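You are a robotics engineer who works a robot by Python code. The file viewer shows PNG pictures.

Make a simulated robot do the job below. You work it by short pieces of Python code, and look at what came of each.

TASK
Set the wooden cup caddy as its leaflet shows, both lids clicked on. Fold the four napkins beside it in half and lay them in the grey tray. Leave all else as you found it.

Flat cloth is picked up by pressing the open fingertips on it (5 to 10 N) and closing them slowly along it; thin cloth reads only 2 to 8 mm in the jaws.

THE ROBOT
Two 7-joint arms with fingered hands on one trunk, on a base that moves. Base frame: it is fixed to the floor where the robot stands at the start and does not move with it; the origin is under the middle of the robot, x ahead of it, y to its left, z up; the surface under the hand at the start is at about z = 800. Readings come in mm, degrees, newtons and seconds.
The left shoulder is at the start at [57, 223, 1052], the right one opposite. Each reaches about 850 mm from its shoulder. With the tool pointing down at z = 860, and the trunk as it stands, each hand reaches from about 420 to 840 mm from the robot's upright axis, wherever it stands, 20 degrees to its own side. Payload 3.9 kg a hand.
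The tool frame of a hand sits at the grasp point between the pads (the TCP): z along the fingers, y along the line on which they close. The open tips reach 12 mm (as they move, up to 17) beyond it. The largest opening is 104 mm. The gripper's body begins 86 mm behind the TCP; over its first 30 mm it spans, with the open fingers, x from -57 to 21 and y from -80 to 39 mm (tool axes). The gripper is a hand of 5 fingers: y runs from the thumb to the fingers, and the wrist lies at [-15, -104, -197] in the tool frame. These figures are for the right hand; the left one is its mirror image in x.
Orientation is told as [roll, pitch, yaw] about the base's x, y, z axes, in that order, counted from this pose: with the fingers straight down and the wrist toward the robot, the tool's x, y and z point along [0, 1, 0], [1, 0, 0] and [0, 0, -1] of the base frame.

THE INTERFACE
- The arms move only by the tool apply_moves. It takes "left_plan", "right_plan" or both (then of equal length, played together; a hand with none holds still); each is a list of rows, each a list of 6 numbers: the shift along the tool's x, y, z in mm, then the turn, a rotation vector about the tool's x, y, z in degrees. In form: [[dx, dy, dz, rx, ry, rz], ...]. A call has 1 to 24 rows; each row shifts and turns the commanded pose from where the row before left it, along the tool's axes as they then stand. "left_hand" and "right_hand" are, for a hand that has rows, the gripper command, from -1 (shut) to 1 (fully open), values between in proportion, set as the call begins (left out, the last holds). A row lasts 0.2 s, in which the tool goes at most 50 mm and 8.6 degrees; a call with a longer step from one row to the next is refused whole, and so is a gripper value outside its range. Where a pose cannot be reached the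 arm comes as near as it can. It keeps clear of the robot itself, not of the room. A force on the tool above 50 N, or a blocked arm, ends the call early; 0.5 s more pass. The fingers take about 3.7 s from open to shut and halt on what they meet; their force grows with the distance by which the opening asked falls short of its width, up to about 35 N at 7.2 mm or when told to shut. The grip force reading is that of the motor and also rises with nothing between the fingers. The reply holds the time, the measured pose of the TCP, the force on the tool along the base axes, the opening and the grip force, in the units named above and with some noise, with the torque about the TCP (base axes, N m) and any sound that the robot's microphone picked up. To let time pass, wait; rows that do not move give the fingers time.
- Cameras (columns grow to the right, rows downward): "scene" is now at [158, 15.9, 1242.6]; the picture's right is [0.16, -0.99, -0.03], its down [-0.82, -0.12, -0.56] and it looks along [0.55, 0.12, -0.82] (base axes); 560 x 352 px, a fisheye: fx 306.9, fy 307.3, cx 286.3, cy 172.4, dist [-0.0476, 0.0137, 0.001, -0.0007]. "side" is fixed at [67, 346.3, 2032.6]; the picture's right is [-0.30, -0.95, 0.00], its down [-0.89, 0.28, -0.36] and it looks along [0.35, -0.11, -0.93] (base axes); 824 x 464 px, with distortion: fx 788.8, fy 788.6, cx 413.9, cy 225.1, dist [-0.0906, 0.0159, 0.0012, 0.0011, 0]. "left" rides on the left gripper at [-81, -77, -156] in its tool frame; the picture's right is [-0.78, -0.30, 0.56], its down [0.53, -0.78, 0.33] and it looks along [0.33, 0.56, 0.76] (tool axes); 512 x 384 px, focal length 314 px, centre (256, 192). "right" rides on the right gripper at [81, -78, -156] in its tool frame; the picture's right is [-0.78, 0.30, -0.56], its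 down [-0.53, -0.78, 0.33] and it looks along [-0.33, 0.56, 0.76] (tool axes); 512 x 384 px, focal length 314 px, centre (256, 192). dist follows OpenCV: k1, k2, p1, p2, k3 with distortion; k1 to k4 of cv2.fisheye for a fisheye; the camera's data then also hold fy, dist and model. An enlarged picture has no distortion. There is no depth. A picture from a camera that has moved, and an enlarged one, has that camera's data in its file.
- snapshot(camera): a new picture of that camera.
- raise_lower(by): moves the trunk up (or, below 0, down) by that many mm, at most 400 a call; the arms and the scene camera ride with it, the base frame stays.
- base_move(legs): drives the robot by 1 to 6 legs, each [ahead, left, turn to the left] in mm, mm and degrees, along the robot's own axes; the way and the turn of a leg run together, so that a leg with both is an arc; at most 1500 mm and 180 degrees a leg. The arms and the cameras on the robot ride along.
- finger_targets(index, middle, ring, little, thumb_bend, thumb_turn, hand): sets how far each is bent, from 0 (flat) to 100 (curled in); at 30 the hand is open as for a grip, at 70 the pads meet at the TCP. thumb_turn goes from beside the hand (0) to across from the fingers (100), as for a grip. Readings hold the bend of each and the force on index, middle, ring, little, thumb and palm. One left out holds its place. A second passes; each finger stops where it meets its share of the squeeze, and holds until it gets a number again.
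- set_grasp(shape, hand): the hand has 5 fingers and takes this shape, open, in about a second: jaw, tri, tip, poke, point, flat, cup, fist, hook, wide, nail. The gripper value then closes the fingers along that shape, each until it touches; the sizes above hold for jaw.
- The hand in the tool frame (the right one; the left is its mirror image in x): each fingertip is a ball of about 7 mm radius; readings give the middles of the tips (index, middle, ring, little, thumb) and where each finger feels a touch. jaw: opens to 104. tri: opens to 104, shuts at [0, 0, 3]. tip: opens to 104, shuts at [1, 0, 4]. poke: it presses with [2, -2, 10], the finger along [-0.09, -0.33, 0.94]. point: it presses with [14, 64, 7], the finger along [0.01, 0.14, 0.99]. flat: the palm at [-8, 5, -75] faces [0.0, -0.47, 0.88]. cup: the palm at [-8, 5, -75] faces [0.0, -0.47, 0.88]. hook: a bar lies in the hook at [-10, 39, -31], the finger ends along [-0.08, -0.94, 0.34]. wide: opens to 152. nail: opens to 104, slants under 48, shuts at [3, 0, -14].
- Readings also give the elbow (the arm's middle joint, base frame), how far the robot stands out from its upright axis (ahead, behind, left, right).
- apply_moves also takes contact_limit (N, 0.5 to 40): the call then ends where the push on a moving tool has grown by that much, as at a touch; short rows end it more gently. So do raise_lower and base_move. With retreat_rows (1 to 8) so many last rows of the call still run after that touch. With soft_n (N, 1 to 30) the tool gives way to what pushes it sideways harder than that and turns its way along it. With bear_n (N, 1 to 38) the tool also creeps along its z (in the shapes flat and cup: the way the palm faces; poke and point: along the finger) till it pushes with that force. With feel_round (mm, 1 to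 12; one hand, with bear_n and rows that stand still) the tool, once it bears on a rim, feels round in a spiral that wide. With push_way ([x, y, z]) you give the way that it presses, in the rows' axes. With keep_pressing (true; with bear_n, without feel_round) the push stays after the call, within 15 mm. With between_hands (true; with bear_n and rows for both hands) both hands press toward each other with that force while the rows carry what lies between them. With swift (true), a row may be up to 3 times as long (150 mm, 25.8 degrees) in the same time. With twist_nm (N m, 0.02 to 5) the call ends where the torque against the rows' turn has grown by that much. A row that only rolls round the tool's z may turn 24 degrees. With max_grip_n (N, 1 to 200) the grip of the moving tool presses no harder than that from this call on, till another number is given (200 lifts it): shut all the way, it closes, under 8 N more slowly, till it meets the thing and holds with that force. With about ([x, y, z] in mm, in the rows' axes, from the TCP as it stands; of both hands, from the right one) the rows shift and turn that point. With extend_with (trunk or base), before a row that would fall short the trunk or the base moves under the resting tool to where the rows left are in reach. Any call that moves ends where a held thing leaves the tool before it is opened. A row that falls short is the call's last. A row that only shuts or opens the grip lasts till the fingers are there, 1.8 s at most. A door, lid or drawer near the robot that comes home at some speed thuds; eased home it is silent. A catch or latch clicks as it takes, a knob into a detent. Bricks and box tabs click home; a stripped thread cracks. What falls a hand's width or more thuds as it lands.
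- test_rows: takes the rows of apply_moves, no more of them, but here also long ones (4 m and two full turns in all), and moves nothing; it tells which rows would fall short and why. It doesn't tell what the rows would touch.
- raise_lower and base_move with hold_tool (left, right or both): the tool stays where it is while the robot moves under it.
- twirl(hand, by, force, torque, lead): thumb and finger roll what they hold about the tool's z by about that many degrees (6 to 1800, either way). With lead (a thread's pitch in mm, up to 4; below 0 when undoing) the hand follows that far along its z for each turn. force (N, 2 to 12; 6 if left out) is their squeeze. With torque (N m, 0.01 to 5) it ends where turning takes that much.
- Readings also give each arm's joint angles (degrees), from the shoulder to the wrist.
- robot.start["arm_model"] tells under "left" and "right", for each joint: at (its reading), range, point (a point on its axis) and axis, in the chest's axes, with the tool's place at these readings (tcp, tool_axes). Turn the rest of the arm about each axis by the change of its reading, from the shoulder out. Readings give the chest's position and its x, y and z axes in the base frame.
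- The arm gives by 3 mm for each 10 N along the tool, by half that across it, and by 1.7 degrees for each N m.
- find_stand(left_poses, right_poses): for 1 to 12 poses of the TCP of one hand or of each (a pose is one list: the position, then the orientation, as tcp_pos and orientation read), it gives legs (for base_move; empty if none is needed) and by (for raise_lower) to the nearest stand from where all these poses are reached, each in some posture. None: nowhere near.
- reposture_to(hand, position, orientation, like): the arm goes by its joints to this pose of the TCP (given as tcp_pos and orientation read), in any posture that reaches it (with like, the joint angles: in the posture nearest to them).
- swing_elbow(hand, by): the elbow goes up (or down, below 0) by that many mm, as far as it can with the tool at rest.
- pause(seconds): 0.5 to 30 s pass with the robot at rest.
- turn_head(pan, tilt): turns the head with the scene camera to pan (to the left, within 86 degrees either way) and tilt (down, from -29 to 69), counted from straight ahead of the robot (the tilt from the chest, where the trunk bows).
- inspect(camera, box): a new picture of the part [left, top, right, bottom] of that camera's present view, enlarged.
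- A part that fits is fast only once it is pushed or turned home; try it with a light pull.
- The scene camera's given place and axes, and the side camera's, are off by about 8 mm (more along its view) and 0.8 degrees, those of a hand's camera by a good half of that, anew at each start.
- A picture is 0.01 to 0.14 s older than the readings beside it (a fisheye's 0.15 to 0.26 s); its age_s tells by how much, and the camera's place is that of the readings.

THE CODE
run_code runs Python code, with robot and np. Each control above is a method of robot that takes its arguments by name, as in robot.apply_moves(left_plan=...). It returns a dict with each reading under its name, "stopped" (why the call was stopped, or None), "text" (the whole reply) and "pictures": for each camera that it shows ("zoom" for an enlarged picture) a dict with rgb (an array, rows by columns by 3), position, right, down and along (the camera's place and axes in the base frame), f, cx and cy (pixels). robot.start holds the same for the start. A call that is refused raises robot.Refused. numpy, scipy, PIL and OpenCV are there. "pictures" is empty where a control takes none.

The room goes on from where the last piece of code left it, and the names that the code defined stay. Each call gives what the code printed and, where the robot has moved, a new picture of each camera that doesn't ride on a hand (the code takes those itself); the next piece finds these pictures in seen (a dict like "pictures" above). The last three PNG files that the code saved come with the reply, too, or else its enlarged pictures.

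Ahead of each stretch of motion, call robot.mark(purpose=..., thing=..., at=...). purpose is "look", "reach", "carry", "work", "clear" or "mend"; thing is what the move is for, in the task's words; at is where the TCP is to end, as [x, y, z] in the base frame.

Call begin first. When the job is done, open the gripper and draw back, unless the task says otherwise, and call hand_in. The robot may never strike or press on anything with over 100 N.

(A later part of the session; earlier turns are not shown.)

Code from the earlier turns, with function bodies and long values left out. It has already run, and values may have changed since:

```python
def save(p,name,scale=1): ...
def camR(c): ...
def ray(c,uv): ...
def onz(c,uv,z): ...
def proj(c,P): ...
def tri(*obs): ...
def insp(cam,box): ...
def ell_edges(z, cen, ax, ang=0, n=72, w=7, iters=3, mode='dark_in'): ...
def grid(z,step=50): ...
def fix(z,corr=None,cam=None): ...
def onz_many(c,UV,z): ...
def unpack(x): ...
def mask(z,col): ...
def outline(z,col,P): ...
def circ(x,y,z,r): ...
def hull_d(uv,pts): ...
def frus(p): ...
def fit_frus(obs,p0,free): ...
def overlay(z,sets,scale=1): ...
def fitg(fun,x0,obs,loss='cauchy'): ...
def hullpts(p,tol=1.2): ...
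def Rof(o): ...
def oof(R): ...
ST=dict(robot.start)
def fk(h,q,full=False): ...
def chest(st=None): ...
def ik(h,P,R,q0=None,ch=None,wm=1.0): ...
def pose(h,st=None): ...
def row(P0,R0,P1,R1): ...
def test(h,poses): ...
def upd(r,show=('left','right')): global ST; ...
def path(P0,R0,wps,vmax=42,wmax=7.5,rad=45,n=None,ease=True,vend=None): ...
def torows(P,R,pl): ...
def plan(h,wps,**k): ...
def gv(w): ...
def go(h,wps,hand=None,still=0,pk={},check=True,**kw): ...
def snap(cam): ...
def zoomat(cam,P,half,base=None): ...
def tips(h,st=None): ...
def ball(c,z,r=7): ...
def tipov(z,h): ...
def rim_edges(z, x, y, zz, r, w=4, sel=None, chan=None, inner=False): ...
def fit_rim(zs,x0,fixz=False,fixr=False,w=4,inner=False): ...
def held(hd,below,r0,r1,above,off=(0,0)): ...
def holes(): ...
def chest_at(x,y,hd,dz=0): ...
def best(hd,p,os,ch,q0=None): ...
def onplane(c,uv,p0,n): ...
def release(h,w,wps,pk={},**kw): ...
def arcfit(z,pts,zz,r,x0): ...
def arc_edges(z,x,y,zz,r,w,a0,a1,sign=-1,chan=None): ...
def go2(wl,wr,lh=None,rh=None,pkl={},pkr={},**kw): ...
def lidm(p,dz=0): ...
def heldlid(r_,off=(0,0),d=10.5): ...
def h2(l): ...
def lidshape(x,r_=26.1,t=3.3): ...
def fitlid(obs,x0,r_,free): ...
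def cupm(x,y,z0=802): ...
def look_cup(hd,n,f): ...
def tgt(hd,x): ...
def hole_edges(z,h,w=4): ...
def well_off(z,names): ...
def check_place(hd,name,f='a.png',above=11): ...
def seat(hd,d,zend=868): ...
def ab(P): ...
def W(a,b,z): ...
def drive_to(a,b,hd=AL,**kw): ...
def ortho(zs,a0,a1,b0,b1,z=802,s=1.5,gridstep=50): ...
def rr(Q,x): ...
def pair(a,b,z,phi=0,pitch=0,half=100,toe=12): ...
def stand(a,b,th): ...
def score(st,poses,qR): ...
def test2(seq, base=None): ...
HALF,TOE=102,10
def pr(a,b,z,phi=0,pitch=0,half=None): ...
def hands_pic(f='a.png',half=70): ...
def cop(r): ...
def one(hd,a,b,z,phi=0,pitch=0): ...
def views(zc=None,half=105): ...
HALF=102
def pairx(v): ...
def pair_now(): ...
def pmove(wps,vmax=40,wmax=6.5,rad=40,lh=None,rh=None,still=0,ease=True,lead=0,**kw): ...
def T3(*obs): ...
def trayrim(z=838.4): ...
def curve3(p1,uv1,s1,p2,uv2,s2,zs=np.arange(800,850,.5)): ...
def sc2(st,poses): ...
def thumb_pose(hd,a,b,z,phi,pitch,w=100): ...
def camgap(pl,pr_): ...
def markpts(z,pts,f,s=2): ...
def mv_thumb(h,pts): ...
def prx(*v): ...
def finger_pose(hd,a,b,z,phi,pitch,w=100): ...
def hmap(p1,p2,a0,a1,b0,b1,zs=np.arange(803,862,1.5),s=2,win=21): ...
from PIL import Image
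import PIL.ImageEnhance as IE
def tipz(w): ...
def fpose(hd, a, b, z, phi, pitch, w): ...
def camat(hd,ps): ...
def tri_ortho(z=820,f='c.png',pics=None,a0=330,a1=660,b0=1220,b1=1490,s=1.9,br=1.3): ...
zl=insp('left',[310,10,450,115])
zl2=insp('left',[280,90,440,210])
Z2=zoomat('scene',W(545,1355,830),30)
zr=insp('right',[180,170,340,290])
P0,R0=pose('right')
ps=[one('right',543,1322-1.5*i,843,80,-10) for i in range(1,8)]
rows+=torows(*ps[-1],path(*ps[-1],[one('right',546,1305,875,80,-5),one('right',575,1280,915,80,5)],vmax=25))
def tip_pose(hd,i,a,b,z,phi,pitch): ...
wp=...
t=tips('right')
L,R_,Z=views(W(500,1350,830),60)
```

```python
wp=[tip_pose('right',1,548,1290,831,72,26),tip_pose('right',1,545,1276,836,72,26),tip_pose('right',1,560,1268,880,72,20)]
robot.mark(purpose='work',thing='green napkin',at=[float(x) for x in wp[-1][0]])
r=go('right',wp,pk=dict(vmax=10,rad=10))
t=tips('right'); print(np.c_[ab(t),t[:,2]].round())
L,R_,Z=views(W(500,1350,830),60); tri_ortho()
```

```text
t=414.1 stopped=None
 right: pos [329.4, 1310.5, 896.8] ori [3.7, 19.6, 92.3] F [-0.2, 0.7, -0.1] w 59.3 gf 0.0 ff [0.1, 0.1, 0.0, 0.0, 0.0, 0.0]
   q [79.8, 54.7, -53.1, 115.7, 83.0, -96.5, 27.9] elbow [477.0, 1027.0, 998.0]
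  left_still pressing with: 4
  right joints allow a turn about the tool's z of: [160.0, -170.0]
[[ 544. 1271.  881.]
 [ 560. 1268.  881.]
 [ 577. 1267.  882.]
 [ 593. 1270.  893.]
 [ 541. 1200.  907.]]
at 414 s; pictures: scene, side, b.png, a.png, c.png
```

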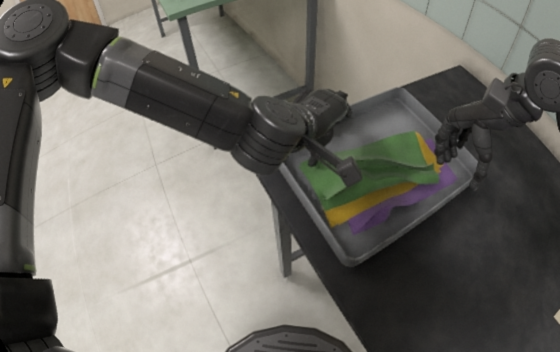

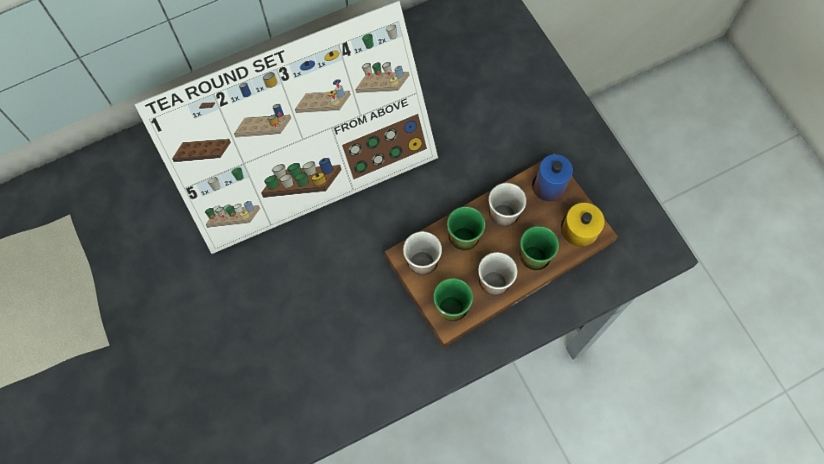

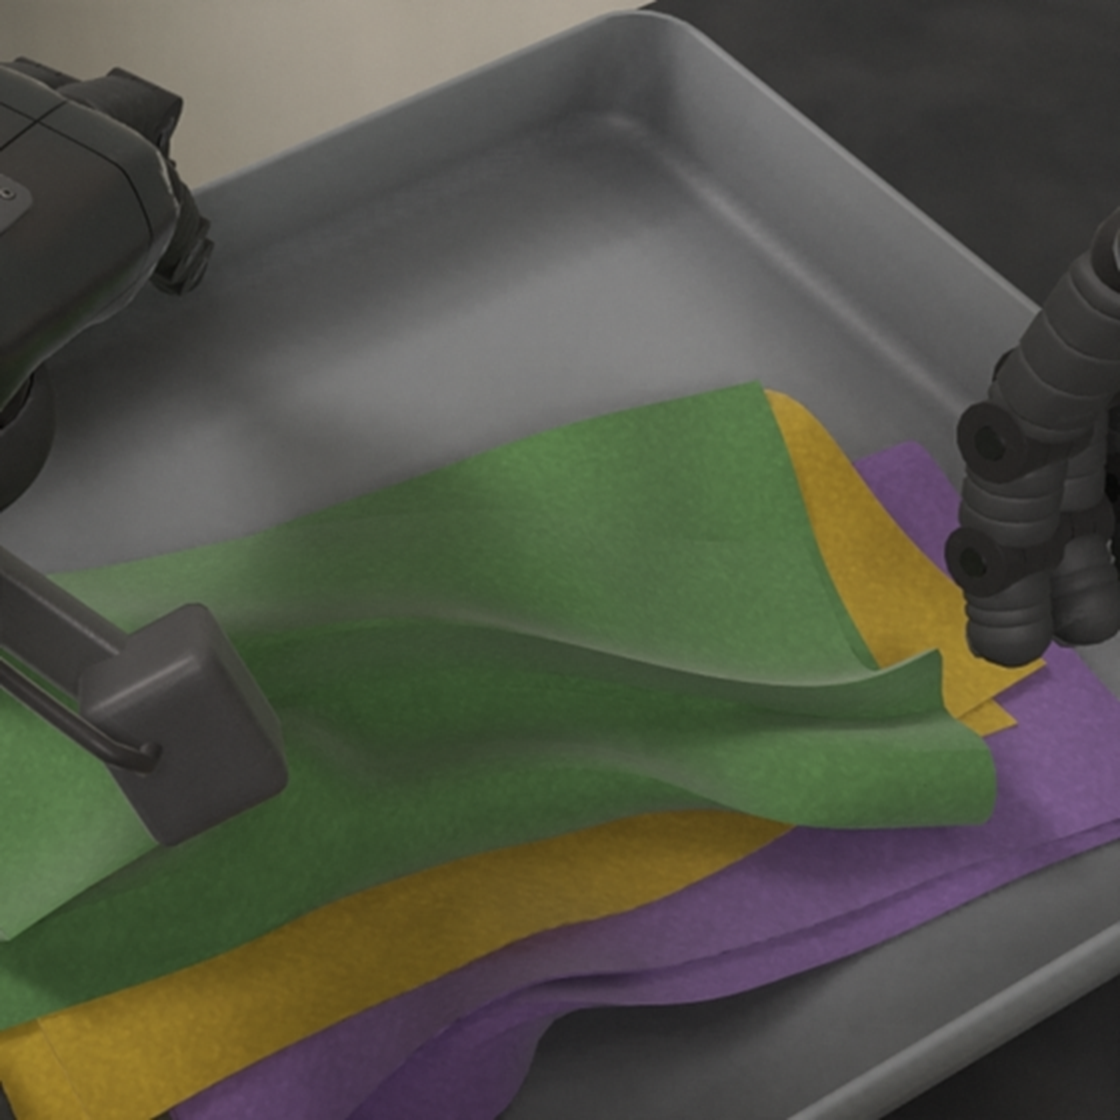

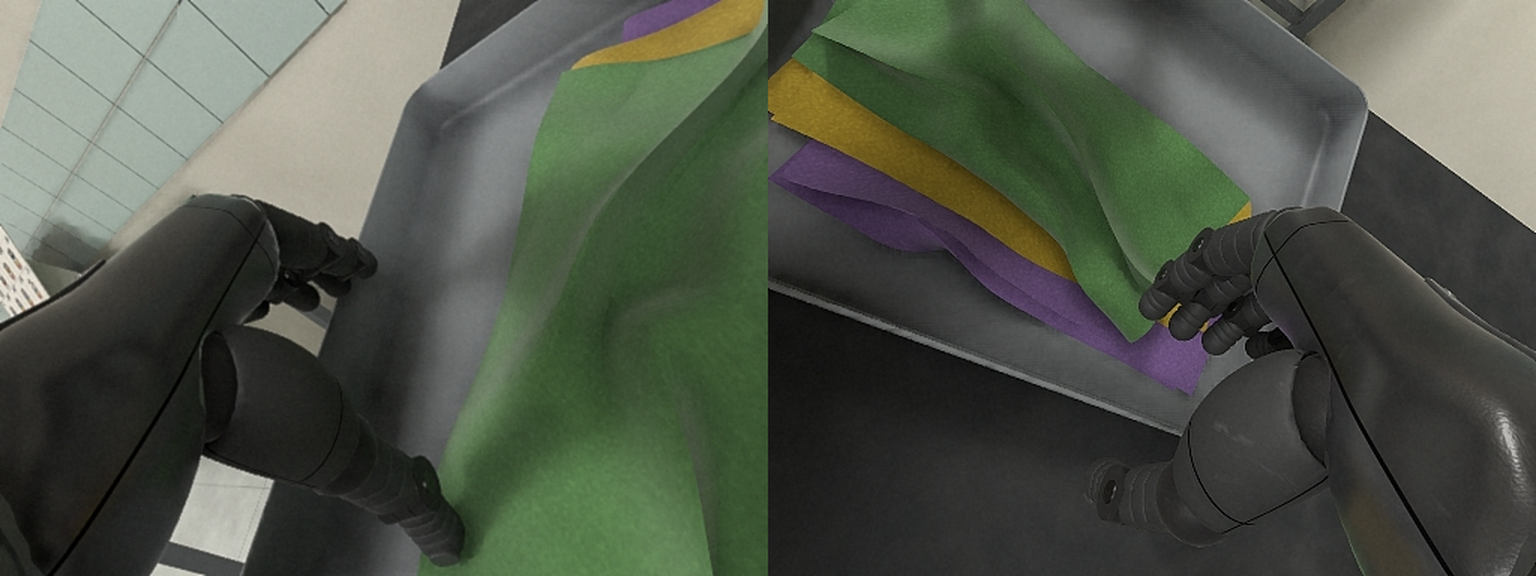

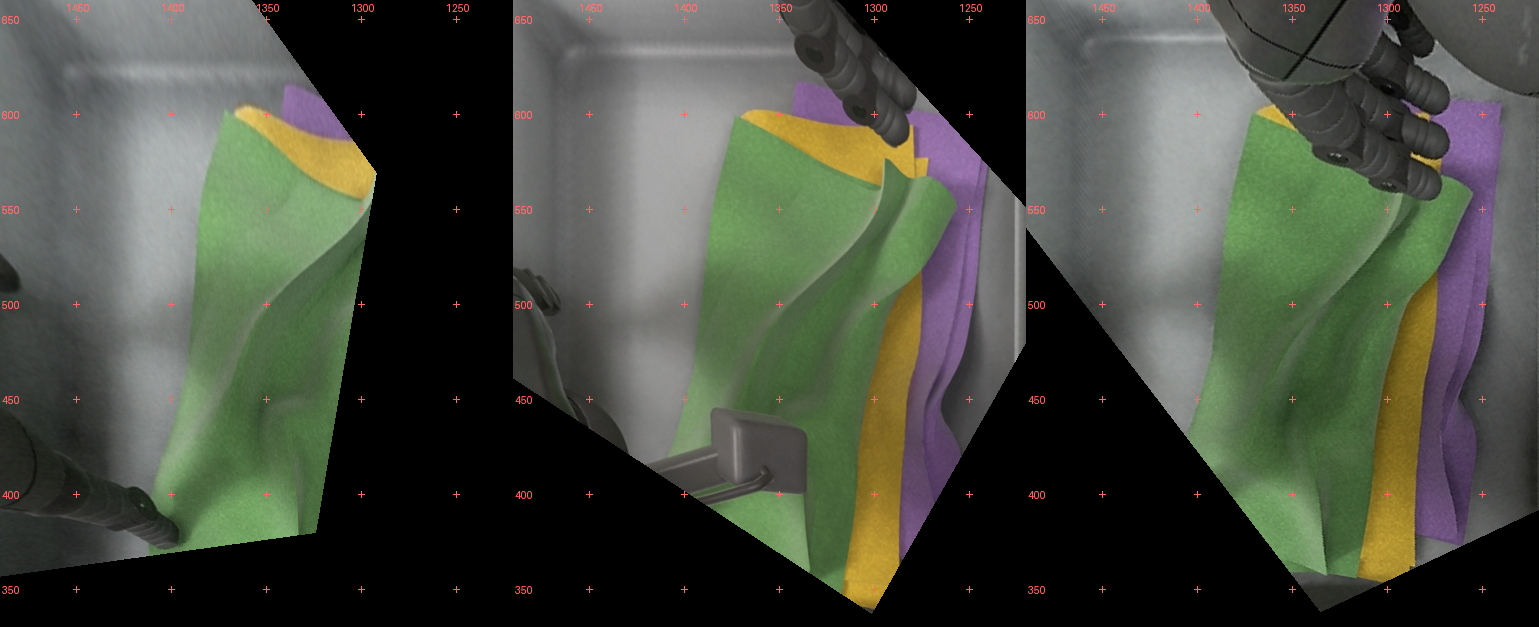

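```python
zr=insp('right',[0,0,320,240])
H,Q=hmap(Z,zr,340,620,1240,1430,s=2,win=25)
np.set_printoptions(linewidth=200)
print('      ',[b for b in range(1420,1250,-10)])
for a in range(600,340,-20):
    i=int((620-a)*2); print(a,[ (int(H[i,int((1430-b)*2)]) if Q[i,int((1430-b)*2)]>0.3 else 0) for b in range(1420,1250,-10)])
print(T3((Z,(2,938),2),(R_,(812-768,34),1.5)))
```

```text
[1420, 1410, 1400, 1390, 1380, 1370, 1360, 1350, 1340, 1330, 1320, 1310, 1300, 1290, 1280, 1270, 1260]
600 [0, 0, 0, 810, 0, 0, 813, 0, 0, 0, 0, 0, 0, 0, 0, 0, 809]
580 [821, 0, 0, 818, 824, 833, 0, 0, 0, 0, 0, 0, 809, 803, 0, 819, 827]
560 [813, 0, 806, 825, 858, 855, 849, 0, 0, 0, 0, 861, 0, 0, 0, 815, 0]
540 [846, 0, 803, 824, 840, 854, 804, 849, 0, 0, 803, 0, 831, 822, 827, 816, 816]
520 [816, 830, 812, 827, 0, 0, 0, 0, 807, 0, 0, 833, 834, 822, 821, 822, 816]
500 [0, 854, 815, 827, 846, 0, 0, 812, 833, 836, 836, 860, 0, 830, 825, 827, 819]
480 [0, 812, 861, 0, 0, 0, 0, 0, 849, 848, 0, 834, 822, 824, 821, 827, 822]
460 [819, 833, 822, 827, 855, 861, 0, 0, 0, 0, 0, 0, 824, 855, 824, 824, 822]
440 [0, 816, 821, 830, 0, 0, 842, 848, 0, 0, 0, 0, 830, 0, 830, 833, 0]
420 [0, 0, 0, 0, 842, 0, 0, 0, 0, 0, 0, 0, 831, 824, 825, 0, 861]
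400 [0, 0, 0, 0, 812, 812, 0, 803, 809, 0, 0, 0, 0, 824, 828, 0, 0]
380 [0, 0, 0, 0, 0, 0, 821, 803, 803, 0, 819, 821, 0, 822, 836, 839, 0]
360 [0, 0, 0, 0, 0, 0, 0, 0, 821, 809, 831, 833, 0, 0, 0, 0, 0]
(array([ 359., 1332.,  821.]), array([1.9, 1.9]))
at 414 s; pictures: 972_zoom.png
```

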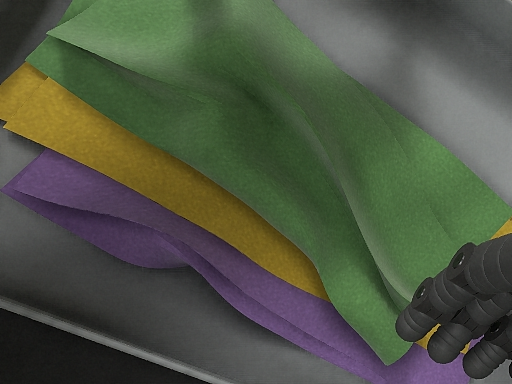

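```python
print(HALF,TOE)
for st in [(100,700,8),(100,740,8),(110,720,5)]:
    print(st, sc2(st,[pr(755,758,900,-2.4,0,96),pr(755,758,816,-2.4,-0.5,96),pr(700,758,1005,-2.4,0,102)]))
for st in [(110,1020,53),(110,1040,53),(110,1060,53),(110,1040,58),(110,1060,60),(100,1080,60)]:
    print(st, sc2(st,[pr(505,1525,1000,90,0,102),pr(505,1525,945,90,0,102),pr(505,1450,925,90,-5,102),pr(505,1395,880,90,-8,102),pr(505,1340,850,90,-10,102),pr(505,1320,850,90,-10,102)]))
```

```text
102 10
(100, 700, 8) [[36, 32, 48], [29, 37, 17]]
(100, 740, 8) [[39, 37, 46], [29, 38, 18]]
(110, 720, 5) [[34, 30, 45], [29, 37, 17]]
(110, 1020, 53) [[29, 33, 26, 23, 17, 14], [35, 37, 43, 50, 41, 37]]
(110, 1040, 53) [[27, 30, 24, 21, 14, 11], [34, 39, 42, 48, 37, 35]]
(110, 1060, 53) [[26, 30, 24, 21, 11, 8], [33, 37, 41, 44, 35, 32]]
(110, 1040, 58) [[28, 31, 25, 20, 11, 8], [33, 38, 43, 43, 33, 31]]
(110, 1060, 60) [[27, 30, 23, 16, 6, 3], [31, 37, 43, 38, 29, 27]]
(100, 1080, 60) [[25, 28, 20, 12, 3, 1], [30, 35, 42, 37, 29, 26]]
at 414 s; pictures: none, as the robot has not moved
```

```python
print(test2([pr(505,1525,1000,90,0,102),pr(505,1525,945,90,0,102),pr(505,1450,925,90,-5,102),pr(505,1395,880,90,-8,102),pr(505,1340,850,90,-10,102),pr(505,1320,850,90,-10,102)]))
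pp=pr(470,1425,945,48,0,104)
Pl,Rl=pose('left')
robot.mark(purpose='clear',thing='green napkin',at=[float(x) for x in pp['left'][0]])
r=go2([(Pl+[0,0,45],Rl),pp['left']],[pp['right']],lh=gv(80),rh=gv(80),pkl=dict(vmax=35,rad=30),pkr=dict(vmax=35))
L,R_,Z=views(W(480,1350,830),70); tri_ortho(815)
```

```text
every row is in reach
t=416.6 stopped=None
 left: pos [133.9, 1539.5, 942.4] ori [-0.3, -0.3, 47.4] F [0.6, 0.7, -0.3] w 79.4 gf 0.0 ff [0.0, 0.0, 0.0, 0.1, 0.0, 0.0]
   q [137.8, 25.5, -123.9, 103.8, 85.7, -48.2, 66.1] elbow [-239.0, 1450.0, 1234.0]
 right: pos [310.7, 1427.4, 944.2] ori [0.0, 0.0, 67.8] F [-0.3, 0.8, 0.0] w 81.6 gf 0.1 ff [0.0, 0.0, 0.0, 0.0, 0.1, 0.0]
   q [87.9, 40.6, -58.5, 112.7, 57.6, -96.3, 55.4] elbow [454.0, 1109.0, 1013.0]
  left joints allow a turn about the tool's z of: [140.0, -140.0]
  right joints allow a turn about the tool's z of: [140.0, -200.0]
at 417 s; pictures: scene, side, b.png, a.png, c.png
```

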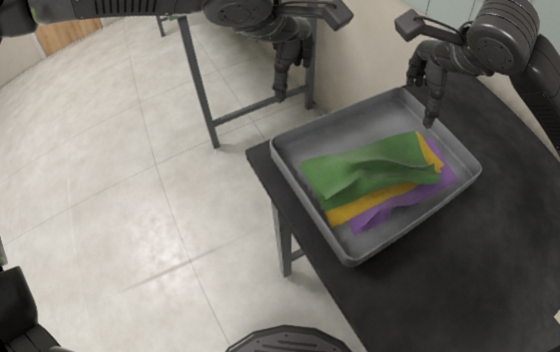

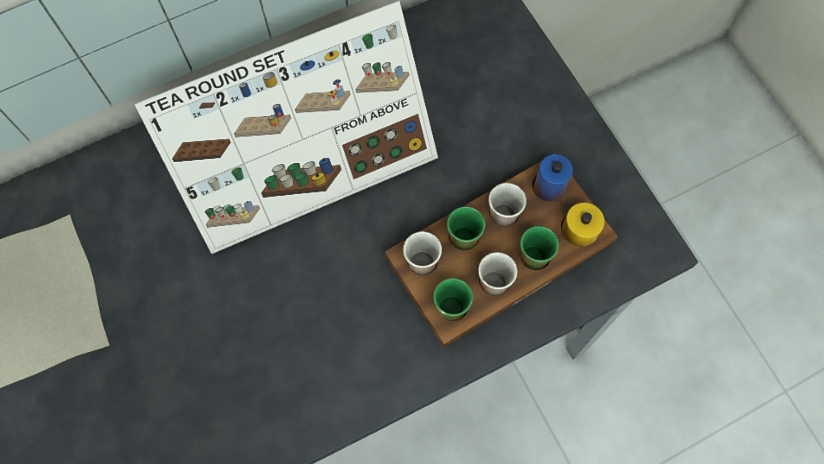

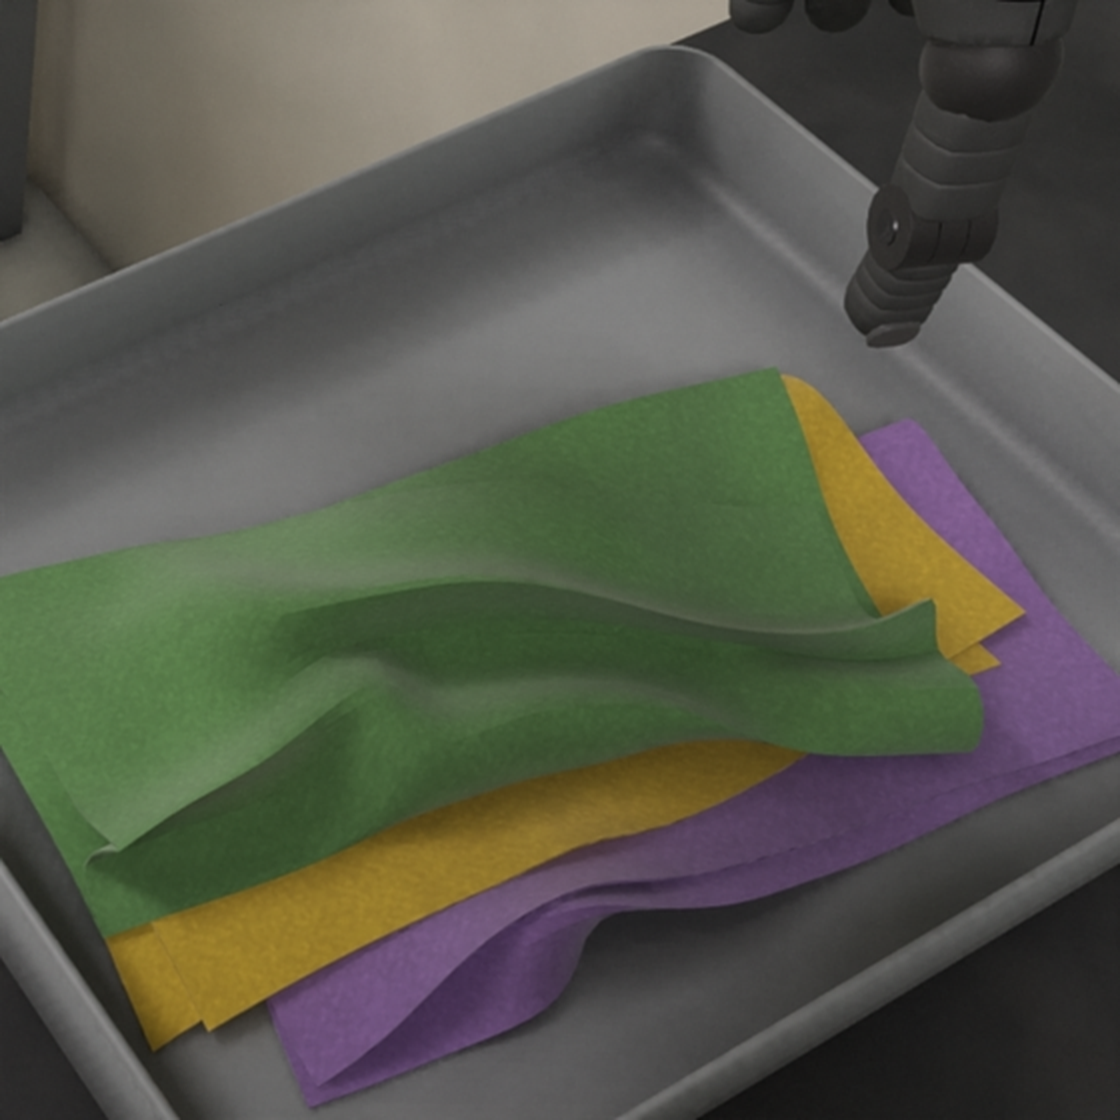

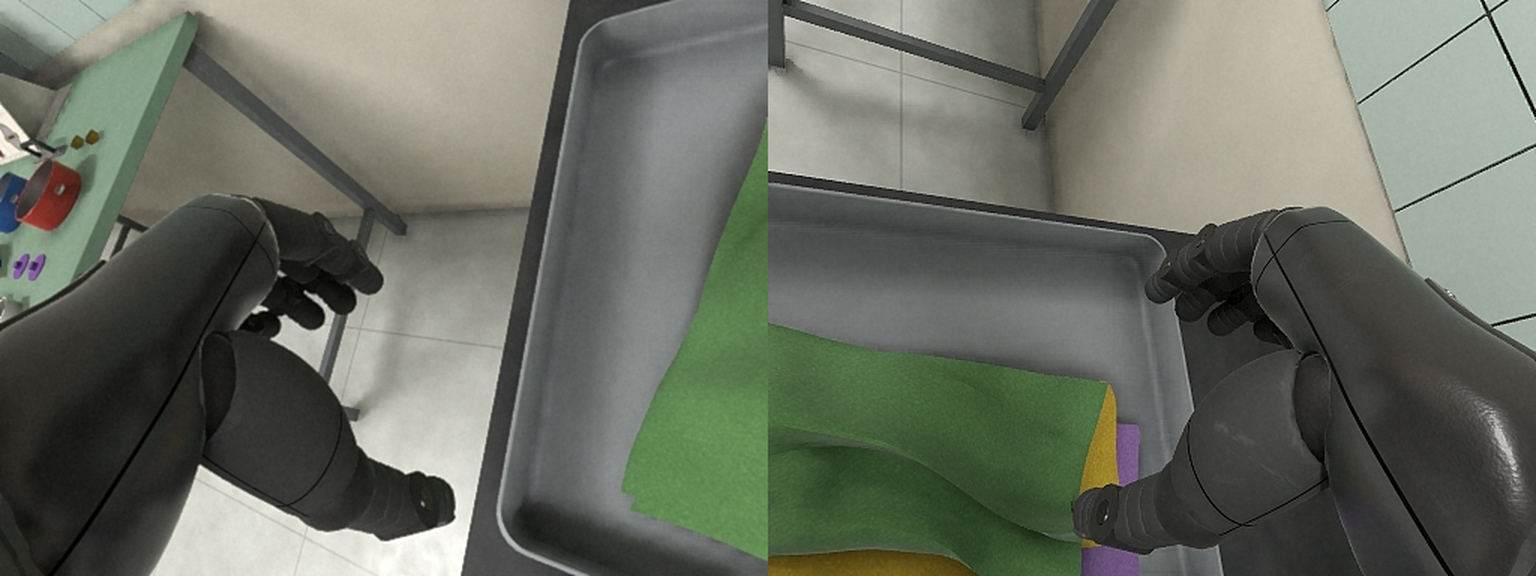

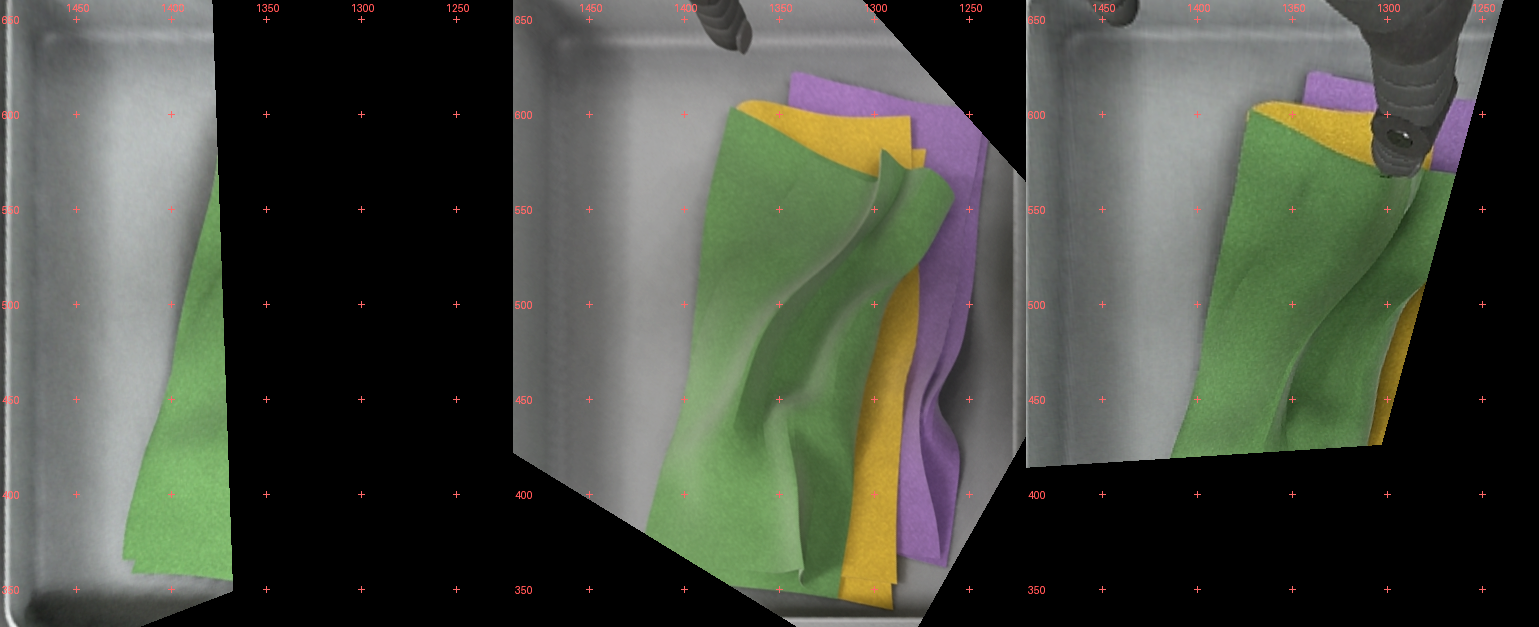

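```python
wp=[tip_pose('right',1,452,1388,875,76,20),tip_pose('right',1,448,1378,839,76,22),tip_pose('right',1,443,1345,834,76,22),tip_pose('right',1,437,1315,831,76,22),tip_pose('right',1,433,1292,831,76,22),tip_pose('right',1,431,1278,838,76,22),tip_pose('right',1,450,1272,890,72,15)]
print([camgap(pose('left'),p)[2] for p in wp])
robot.mark(purpose='work',thing='green napkin',at=[float(x) for x in wp[4][0]])
r=go('right',wp[:1],pk=dict(vmax=30))
r=go('right',wp[1:],pk=dict(vmax=12,rad=10))
L,R_,Z=views(W(480,1350,830),70); tri_ortho(818)
```

```text
[np.float64(60.0), np.float64(82.0), np.float64(111.0), np.float64(139.0), np.float64(159.0), np.float64(170.0), np.float64(181.0)]
t=418.4 stopped=None
 right: pos [205.9, 1402.2, 894.9] ori [3.4, 20.0, 96.1] F [-0.3, 0.6, -0.1] w 81.6 gf 0.1 ff [0.0, 0.1, 0.1, 0.0, 0.0, 0.0]
   q [85.7, 28.9, -61.2, 106.0, 75.1, -99.1, 38.5] elbow [418.0, 1164.0, 994.0]
  right joints allow a turn about the tool's z of: [80.0, -120.0]
t=422.5 stopped=None
 right: pos [220.0, 1284.6, 905.7] ori [2.8, 14.6, 92.2] F [-0.3, 0.5, 0.2] w 81.6 gf 0.0 ff [0.0, 0.1, 0.0, 0.1, 0.1, 0.0]
   q [81.9, 47.1, -54.2, 134.2, 80.2, -99.1, 51.8] elbow [466.0, 1070.0, 995.0]
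  right joints allow a turn about the tool's z of: [150.0, -210.0]
at 423 s; pictures: scene, side, b.png, a.png, c.png
```

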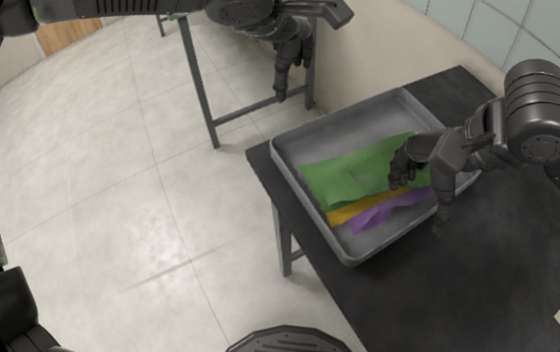

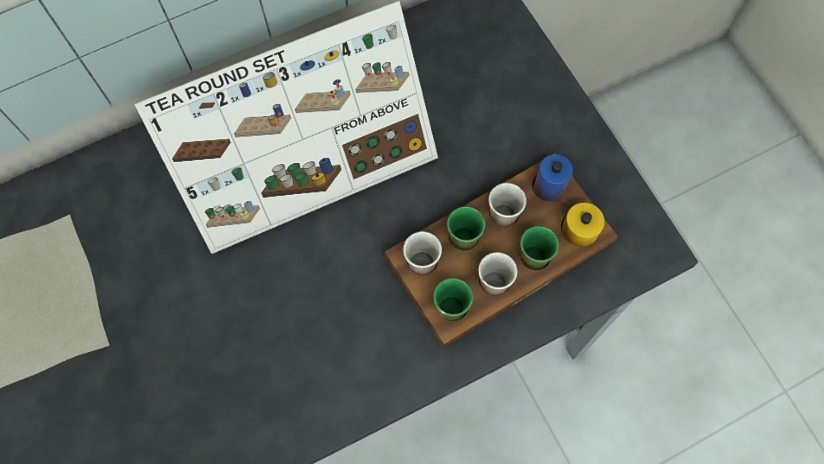

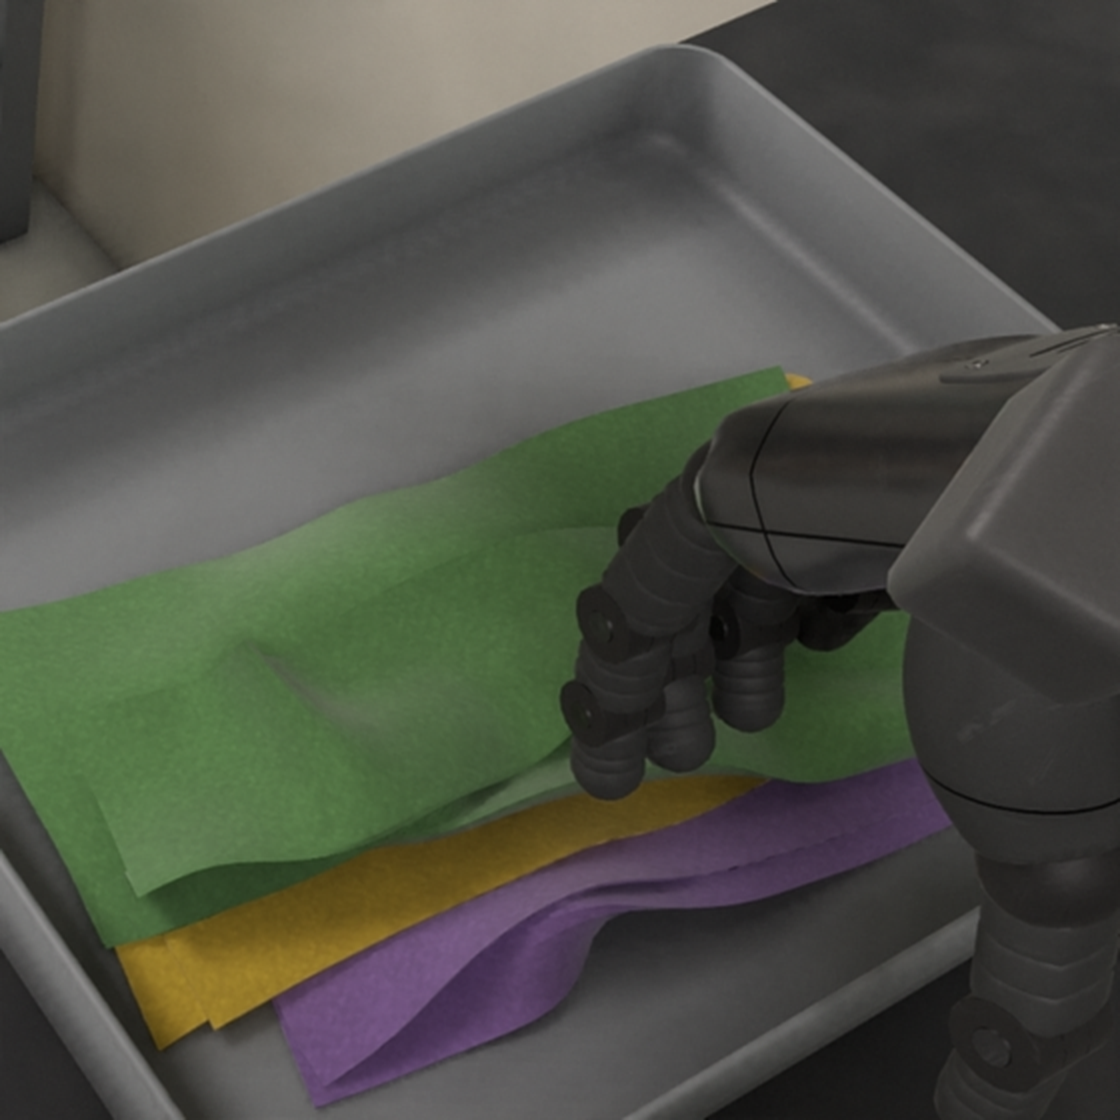

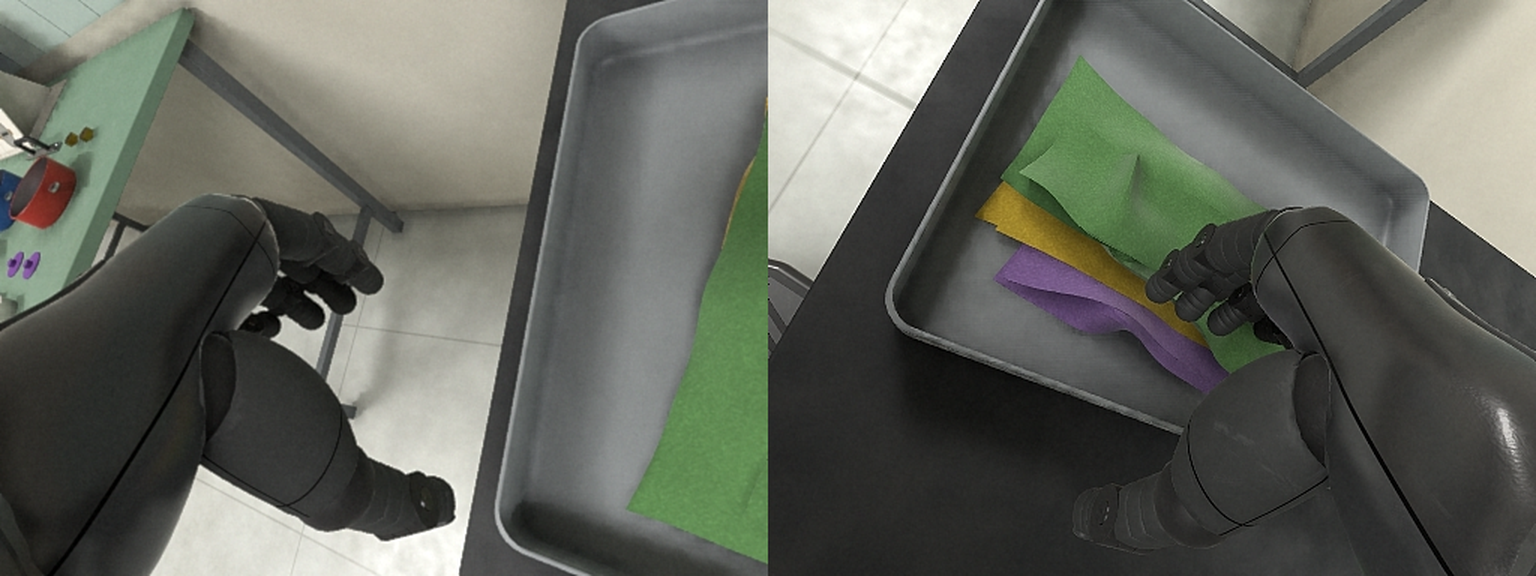

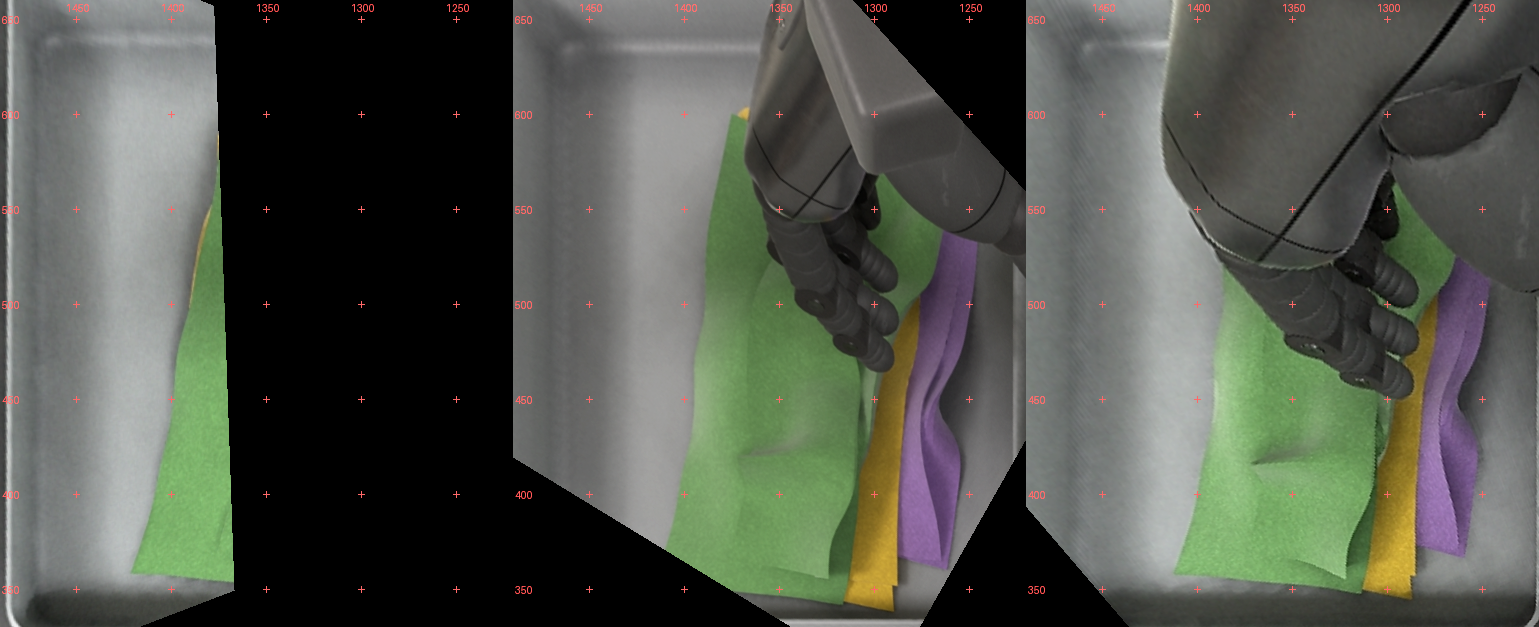

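```python
zr=insp('right',[130,20,330,170]); zl=insp('left',[372,230,512,384])
def enh(z,k=1.5,c=2.0):
    im=Image.fromarray(z['rgb']); im=im.resize((im.width*2,im.height*2),Image.LANCZOS); return IE.Contrast(IE.Brightness(im).enhance(k)).enhance(c)
enh(zr,1.3,1.6).save('a.png'); enh(zl,1.3,1.6).save('b.png')
Z2=zoomat('scene',W(400,1370,820),32); IE.Contrast(IE.Brightness(Image.fromarray(Z2['rgb']).resize((1120,1120),Image.LANCZOS)).enhance(1.4)).enhance(1.8).save('c.png')
```

```text
at 423 s; pictures: a.png, b.png, c.png
```

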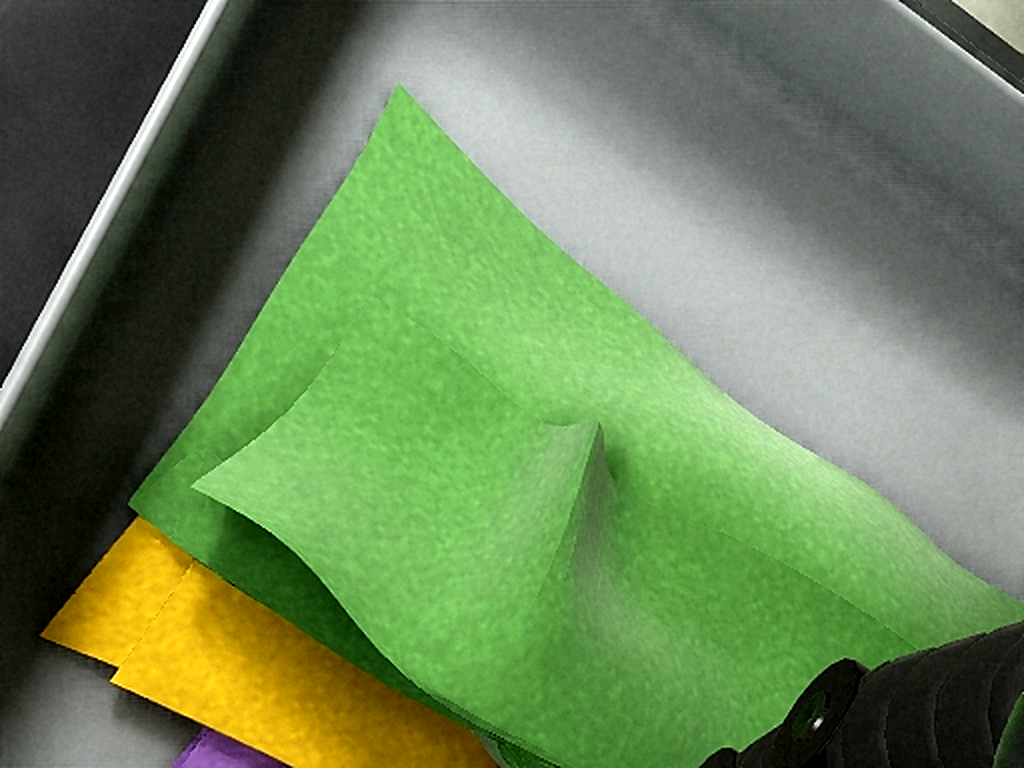

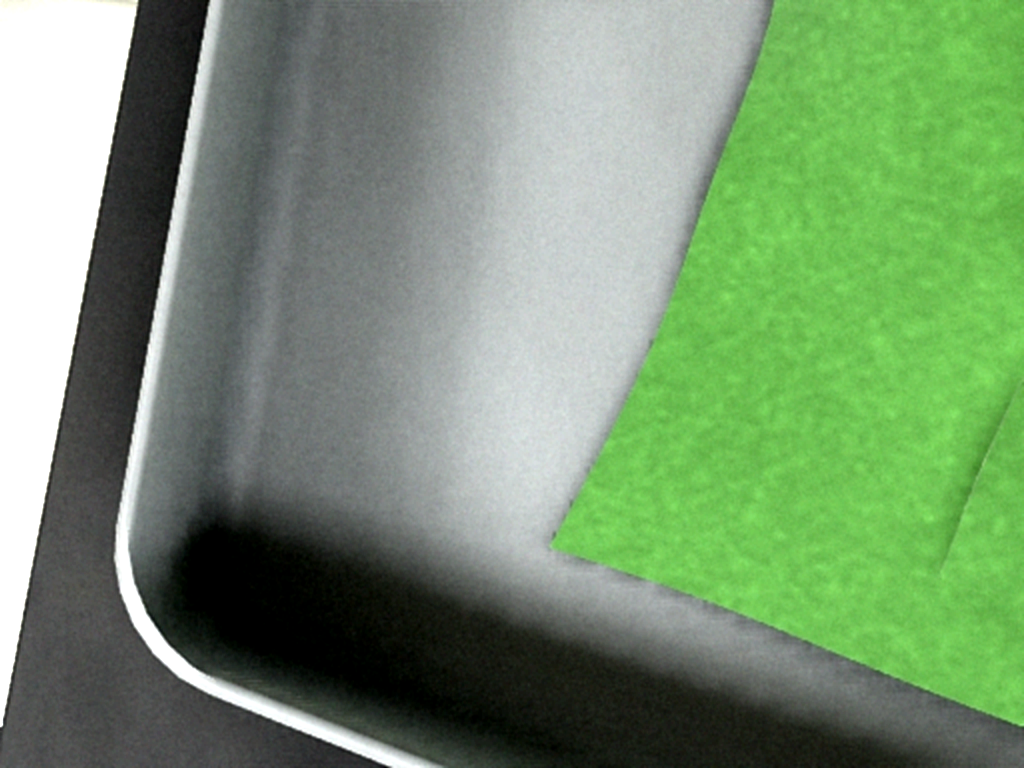

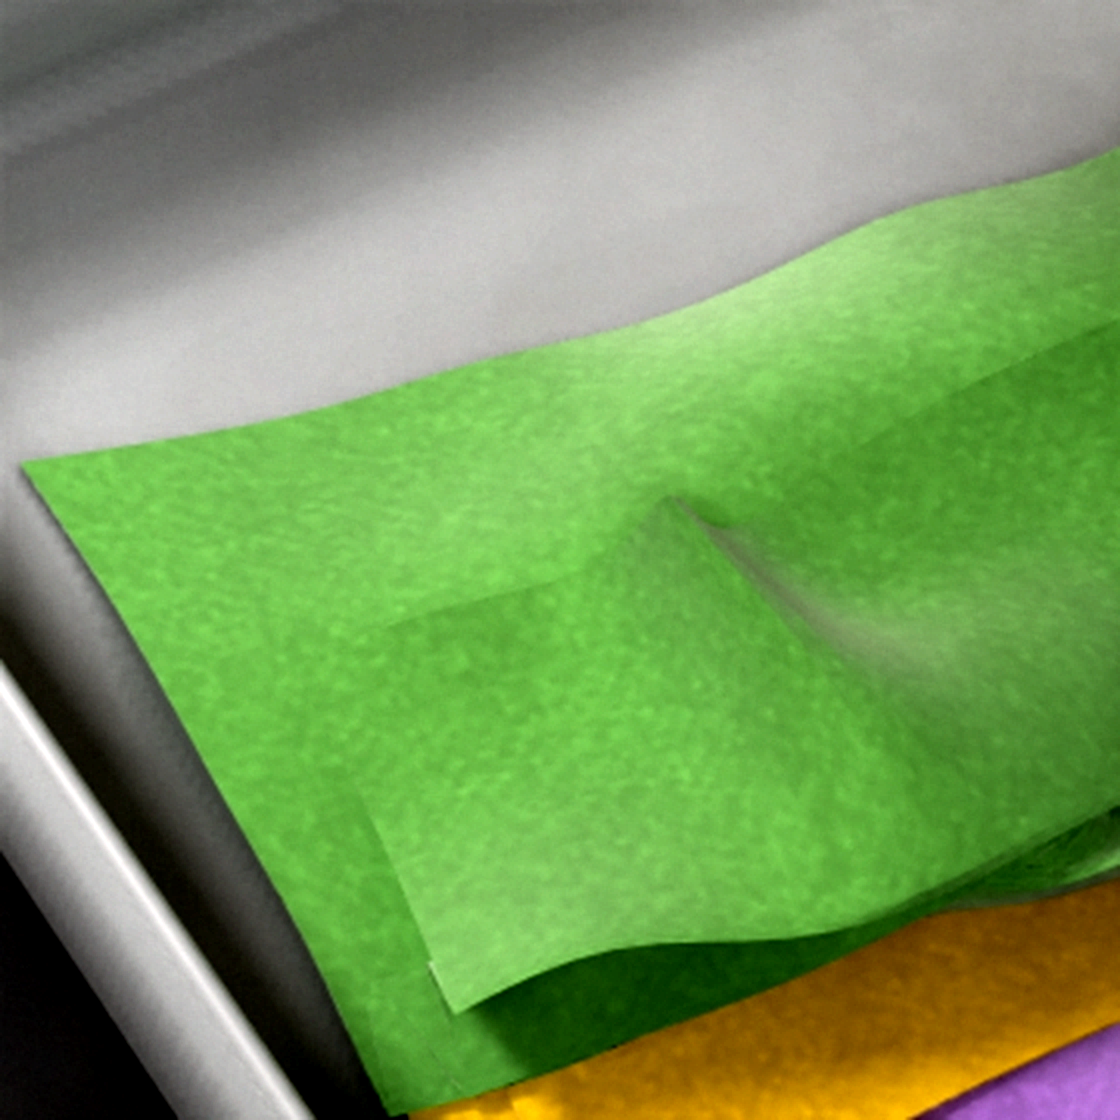

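```python
print(zr['rgb'].shape, zl['rgb'].shape, Z2['rgb'].shape)
print('bottom corner',T3((zr,(400,86),2),(zl,(552,548),2),(Z2,(20,464),2)))
print('fin tip',T3((zr,(192,487),2),(Z2,(457,1014),2)))
print('crease',T3((zr,(129,505),2),(Z2,(390,1112),2)))
print('ruck',T3((zr,(598,422),2),(Z2,(673,494),2)))
for z in (812,818,824):
    print(z,[ab(onz(fix(zl),np.array(u)/2,z)).round() for u in [(943,575),(975,470),(1020,385)]],[ab(onz(fix(Z2),np.array(u)/2,z)).round() for u in [(385,628),(580,572),(355,785),(860,440),(1110,325)]],[ab(onz(fix(zr),np.array(u)/2,z)).round() for u in [(408,313),(520,403),(342,342),(720,530),(910,645)]])
o=ortho([zr],330,520,1290,1440,z=820,s=5,gridstep=25)[0]; o2=ortho([Z2],330,520,1290,1440,z=820,s=5,gridstep=25)[0]
c=Image.new('RGB',(o.width*2,o.height)); c.paste(o,(0,0)); c.paste(o2,(o.width,0)); IE.Contrast(IE.Brightness(c).enhance(1.2)).enhance(1.5).save('a.png')
```

```text
(384, 512, 3) (384, 512, 3) (560, 560, 3)
bottom corner (array([ 357., 1424.,  804.]), array([1.4, 0.9, 1.5]))
fin tip (array([ 356., 1323.,  816.]), array([0.9, 0.9]))
crease (array([ 348., 1323.,  800.]), array([1.3, 1.3]))
ruck (array([ 414., 1366.,  829.]), array([0.5, 0.5]))
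812 [array([ 369., 1375.]), array([ 383., 1372.]), array([ 396., 1368.])] [array([ 380., 1376.]), array([ 406., 1371.]), array([ 365., 1358.]), array([ 449., 1370.]), array([ 488., 1369.])] [array([ 377., 1375.]), array([ 402., 1371.]), array([ 368., 1363.]), array([ 448., 1369.]), array([ 496., 1367.])]
818 [array([ 369., 1375.]), array([ 383., 1373.]), array([ 395., 1368.])] [array([ 378., 1373.]), array([ 403., 1368.]), array([ 362., 1356.]), array([ 445., 1367.]), array([ 484., 1366.])] [array([ 376., 1371.]), array([ 401., 1367.]), array([ 368., 1360.]), array([ 446., 1365.]), array([ 493., 1364.])]
824 [array([ 369., 1376.]), array([ 383., 1373.]), array([ 395., 1369.])] [array([ 375., 1370.]), array([ 400., 1365.]), array([ 360., 1353.]), array([ 442., 1364.]), array([ 480., 1363.])] [array([ 376., 1368.]), array([ 400., 1363.]), array([ 368., 1356.]), array([ 444., 1361.]), array([ 490., 1360.])]
at 423 s; pictures: a.png
```

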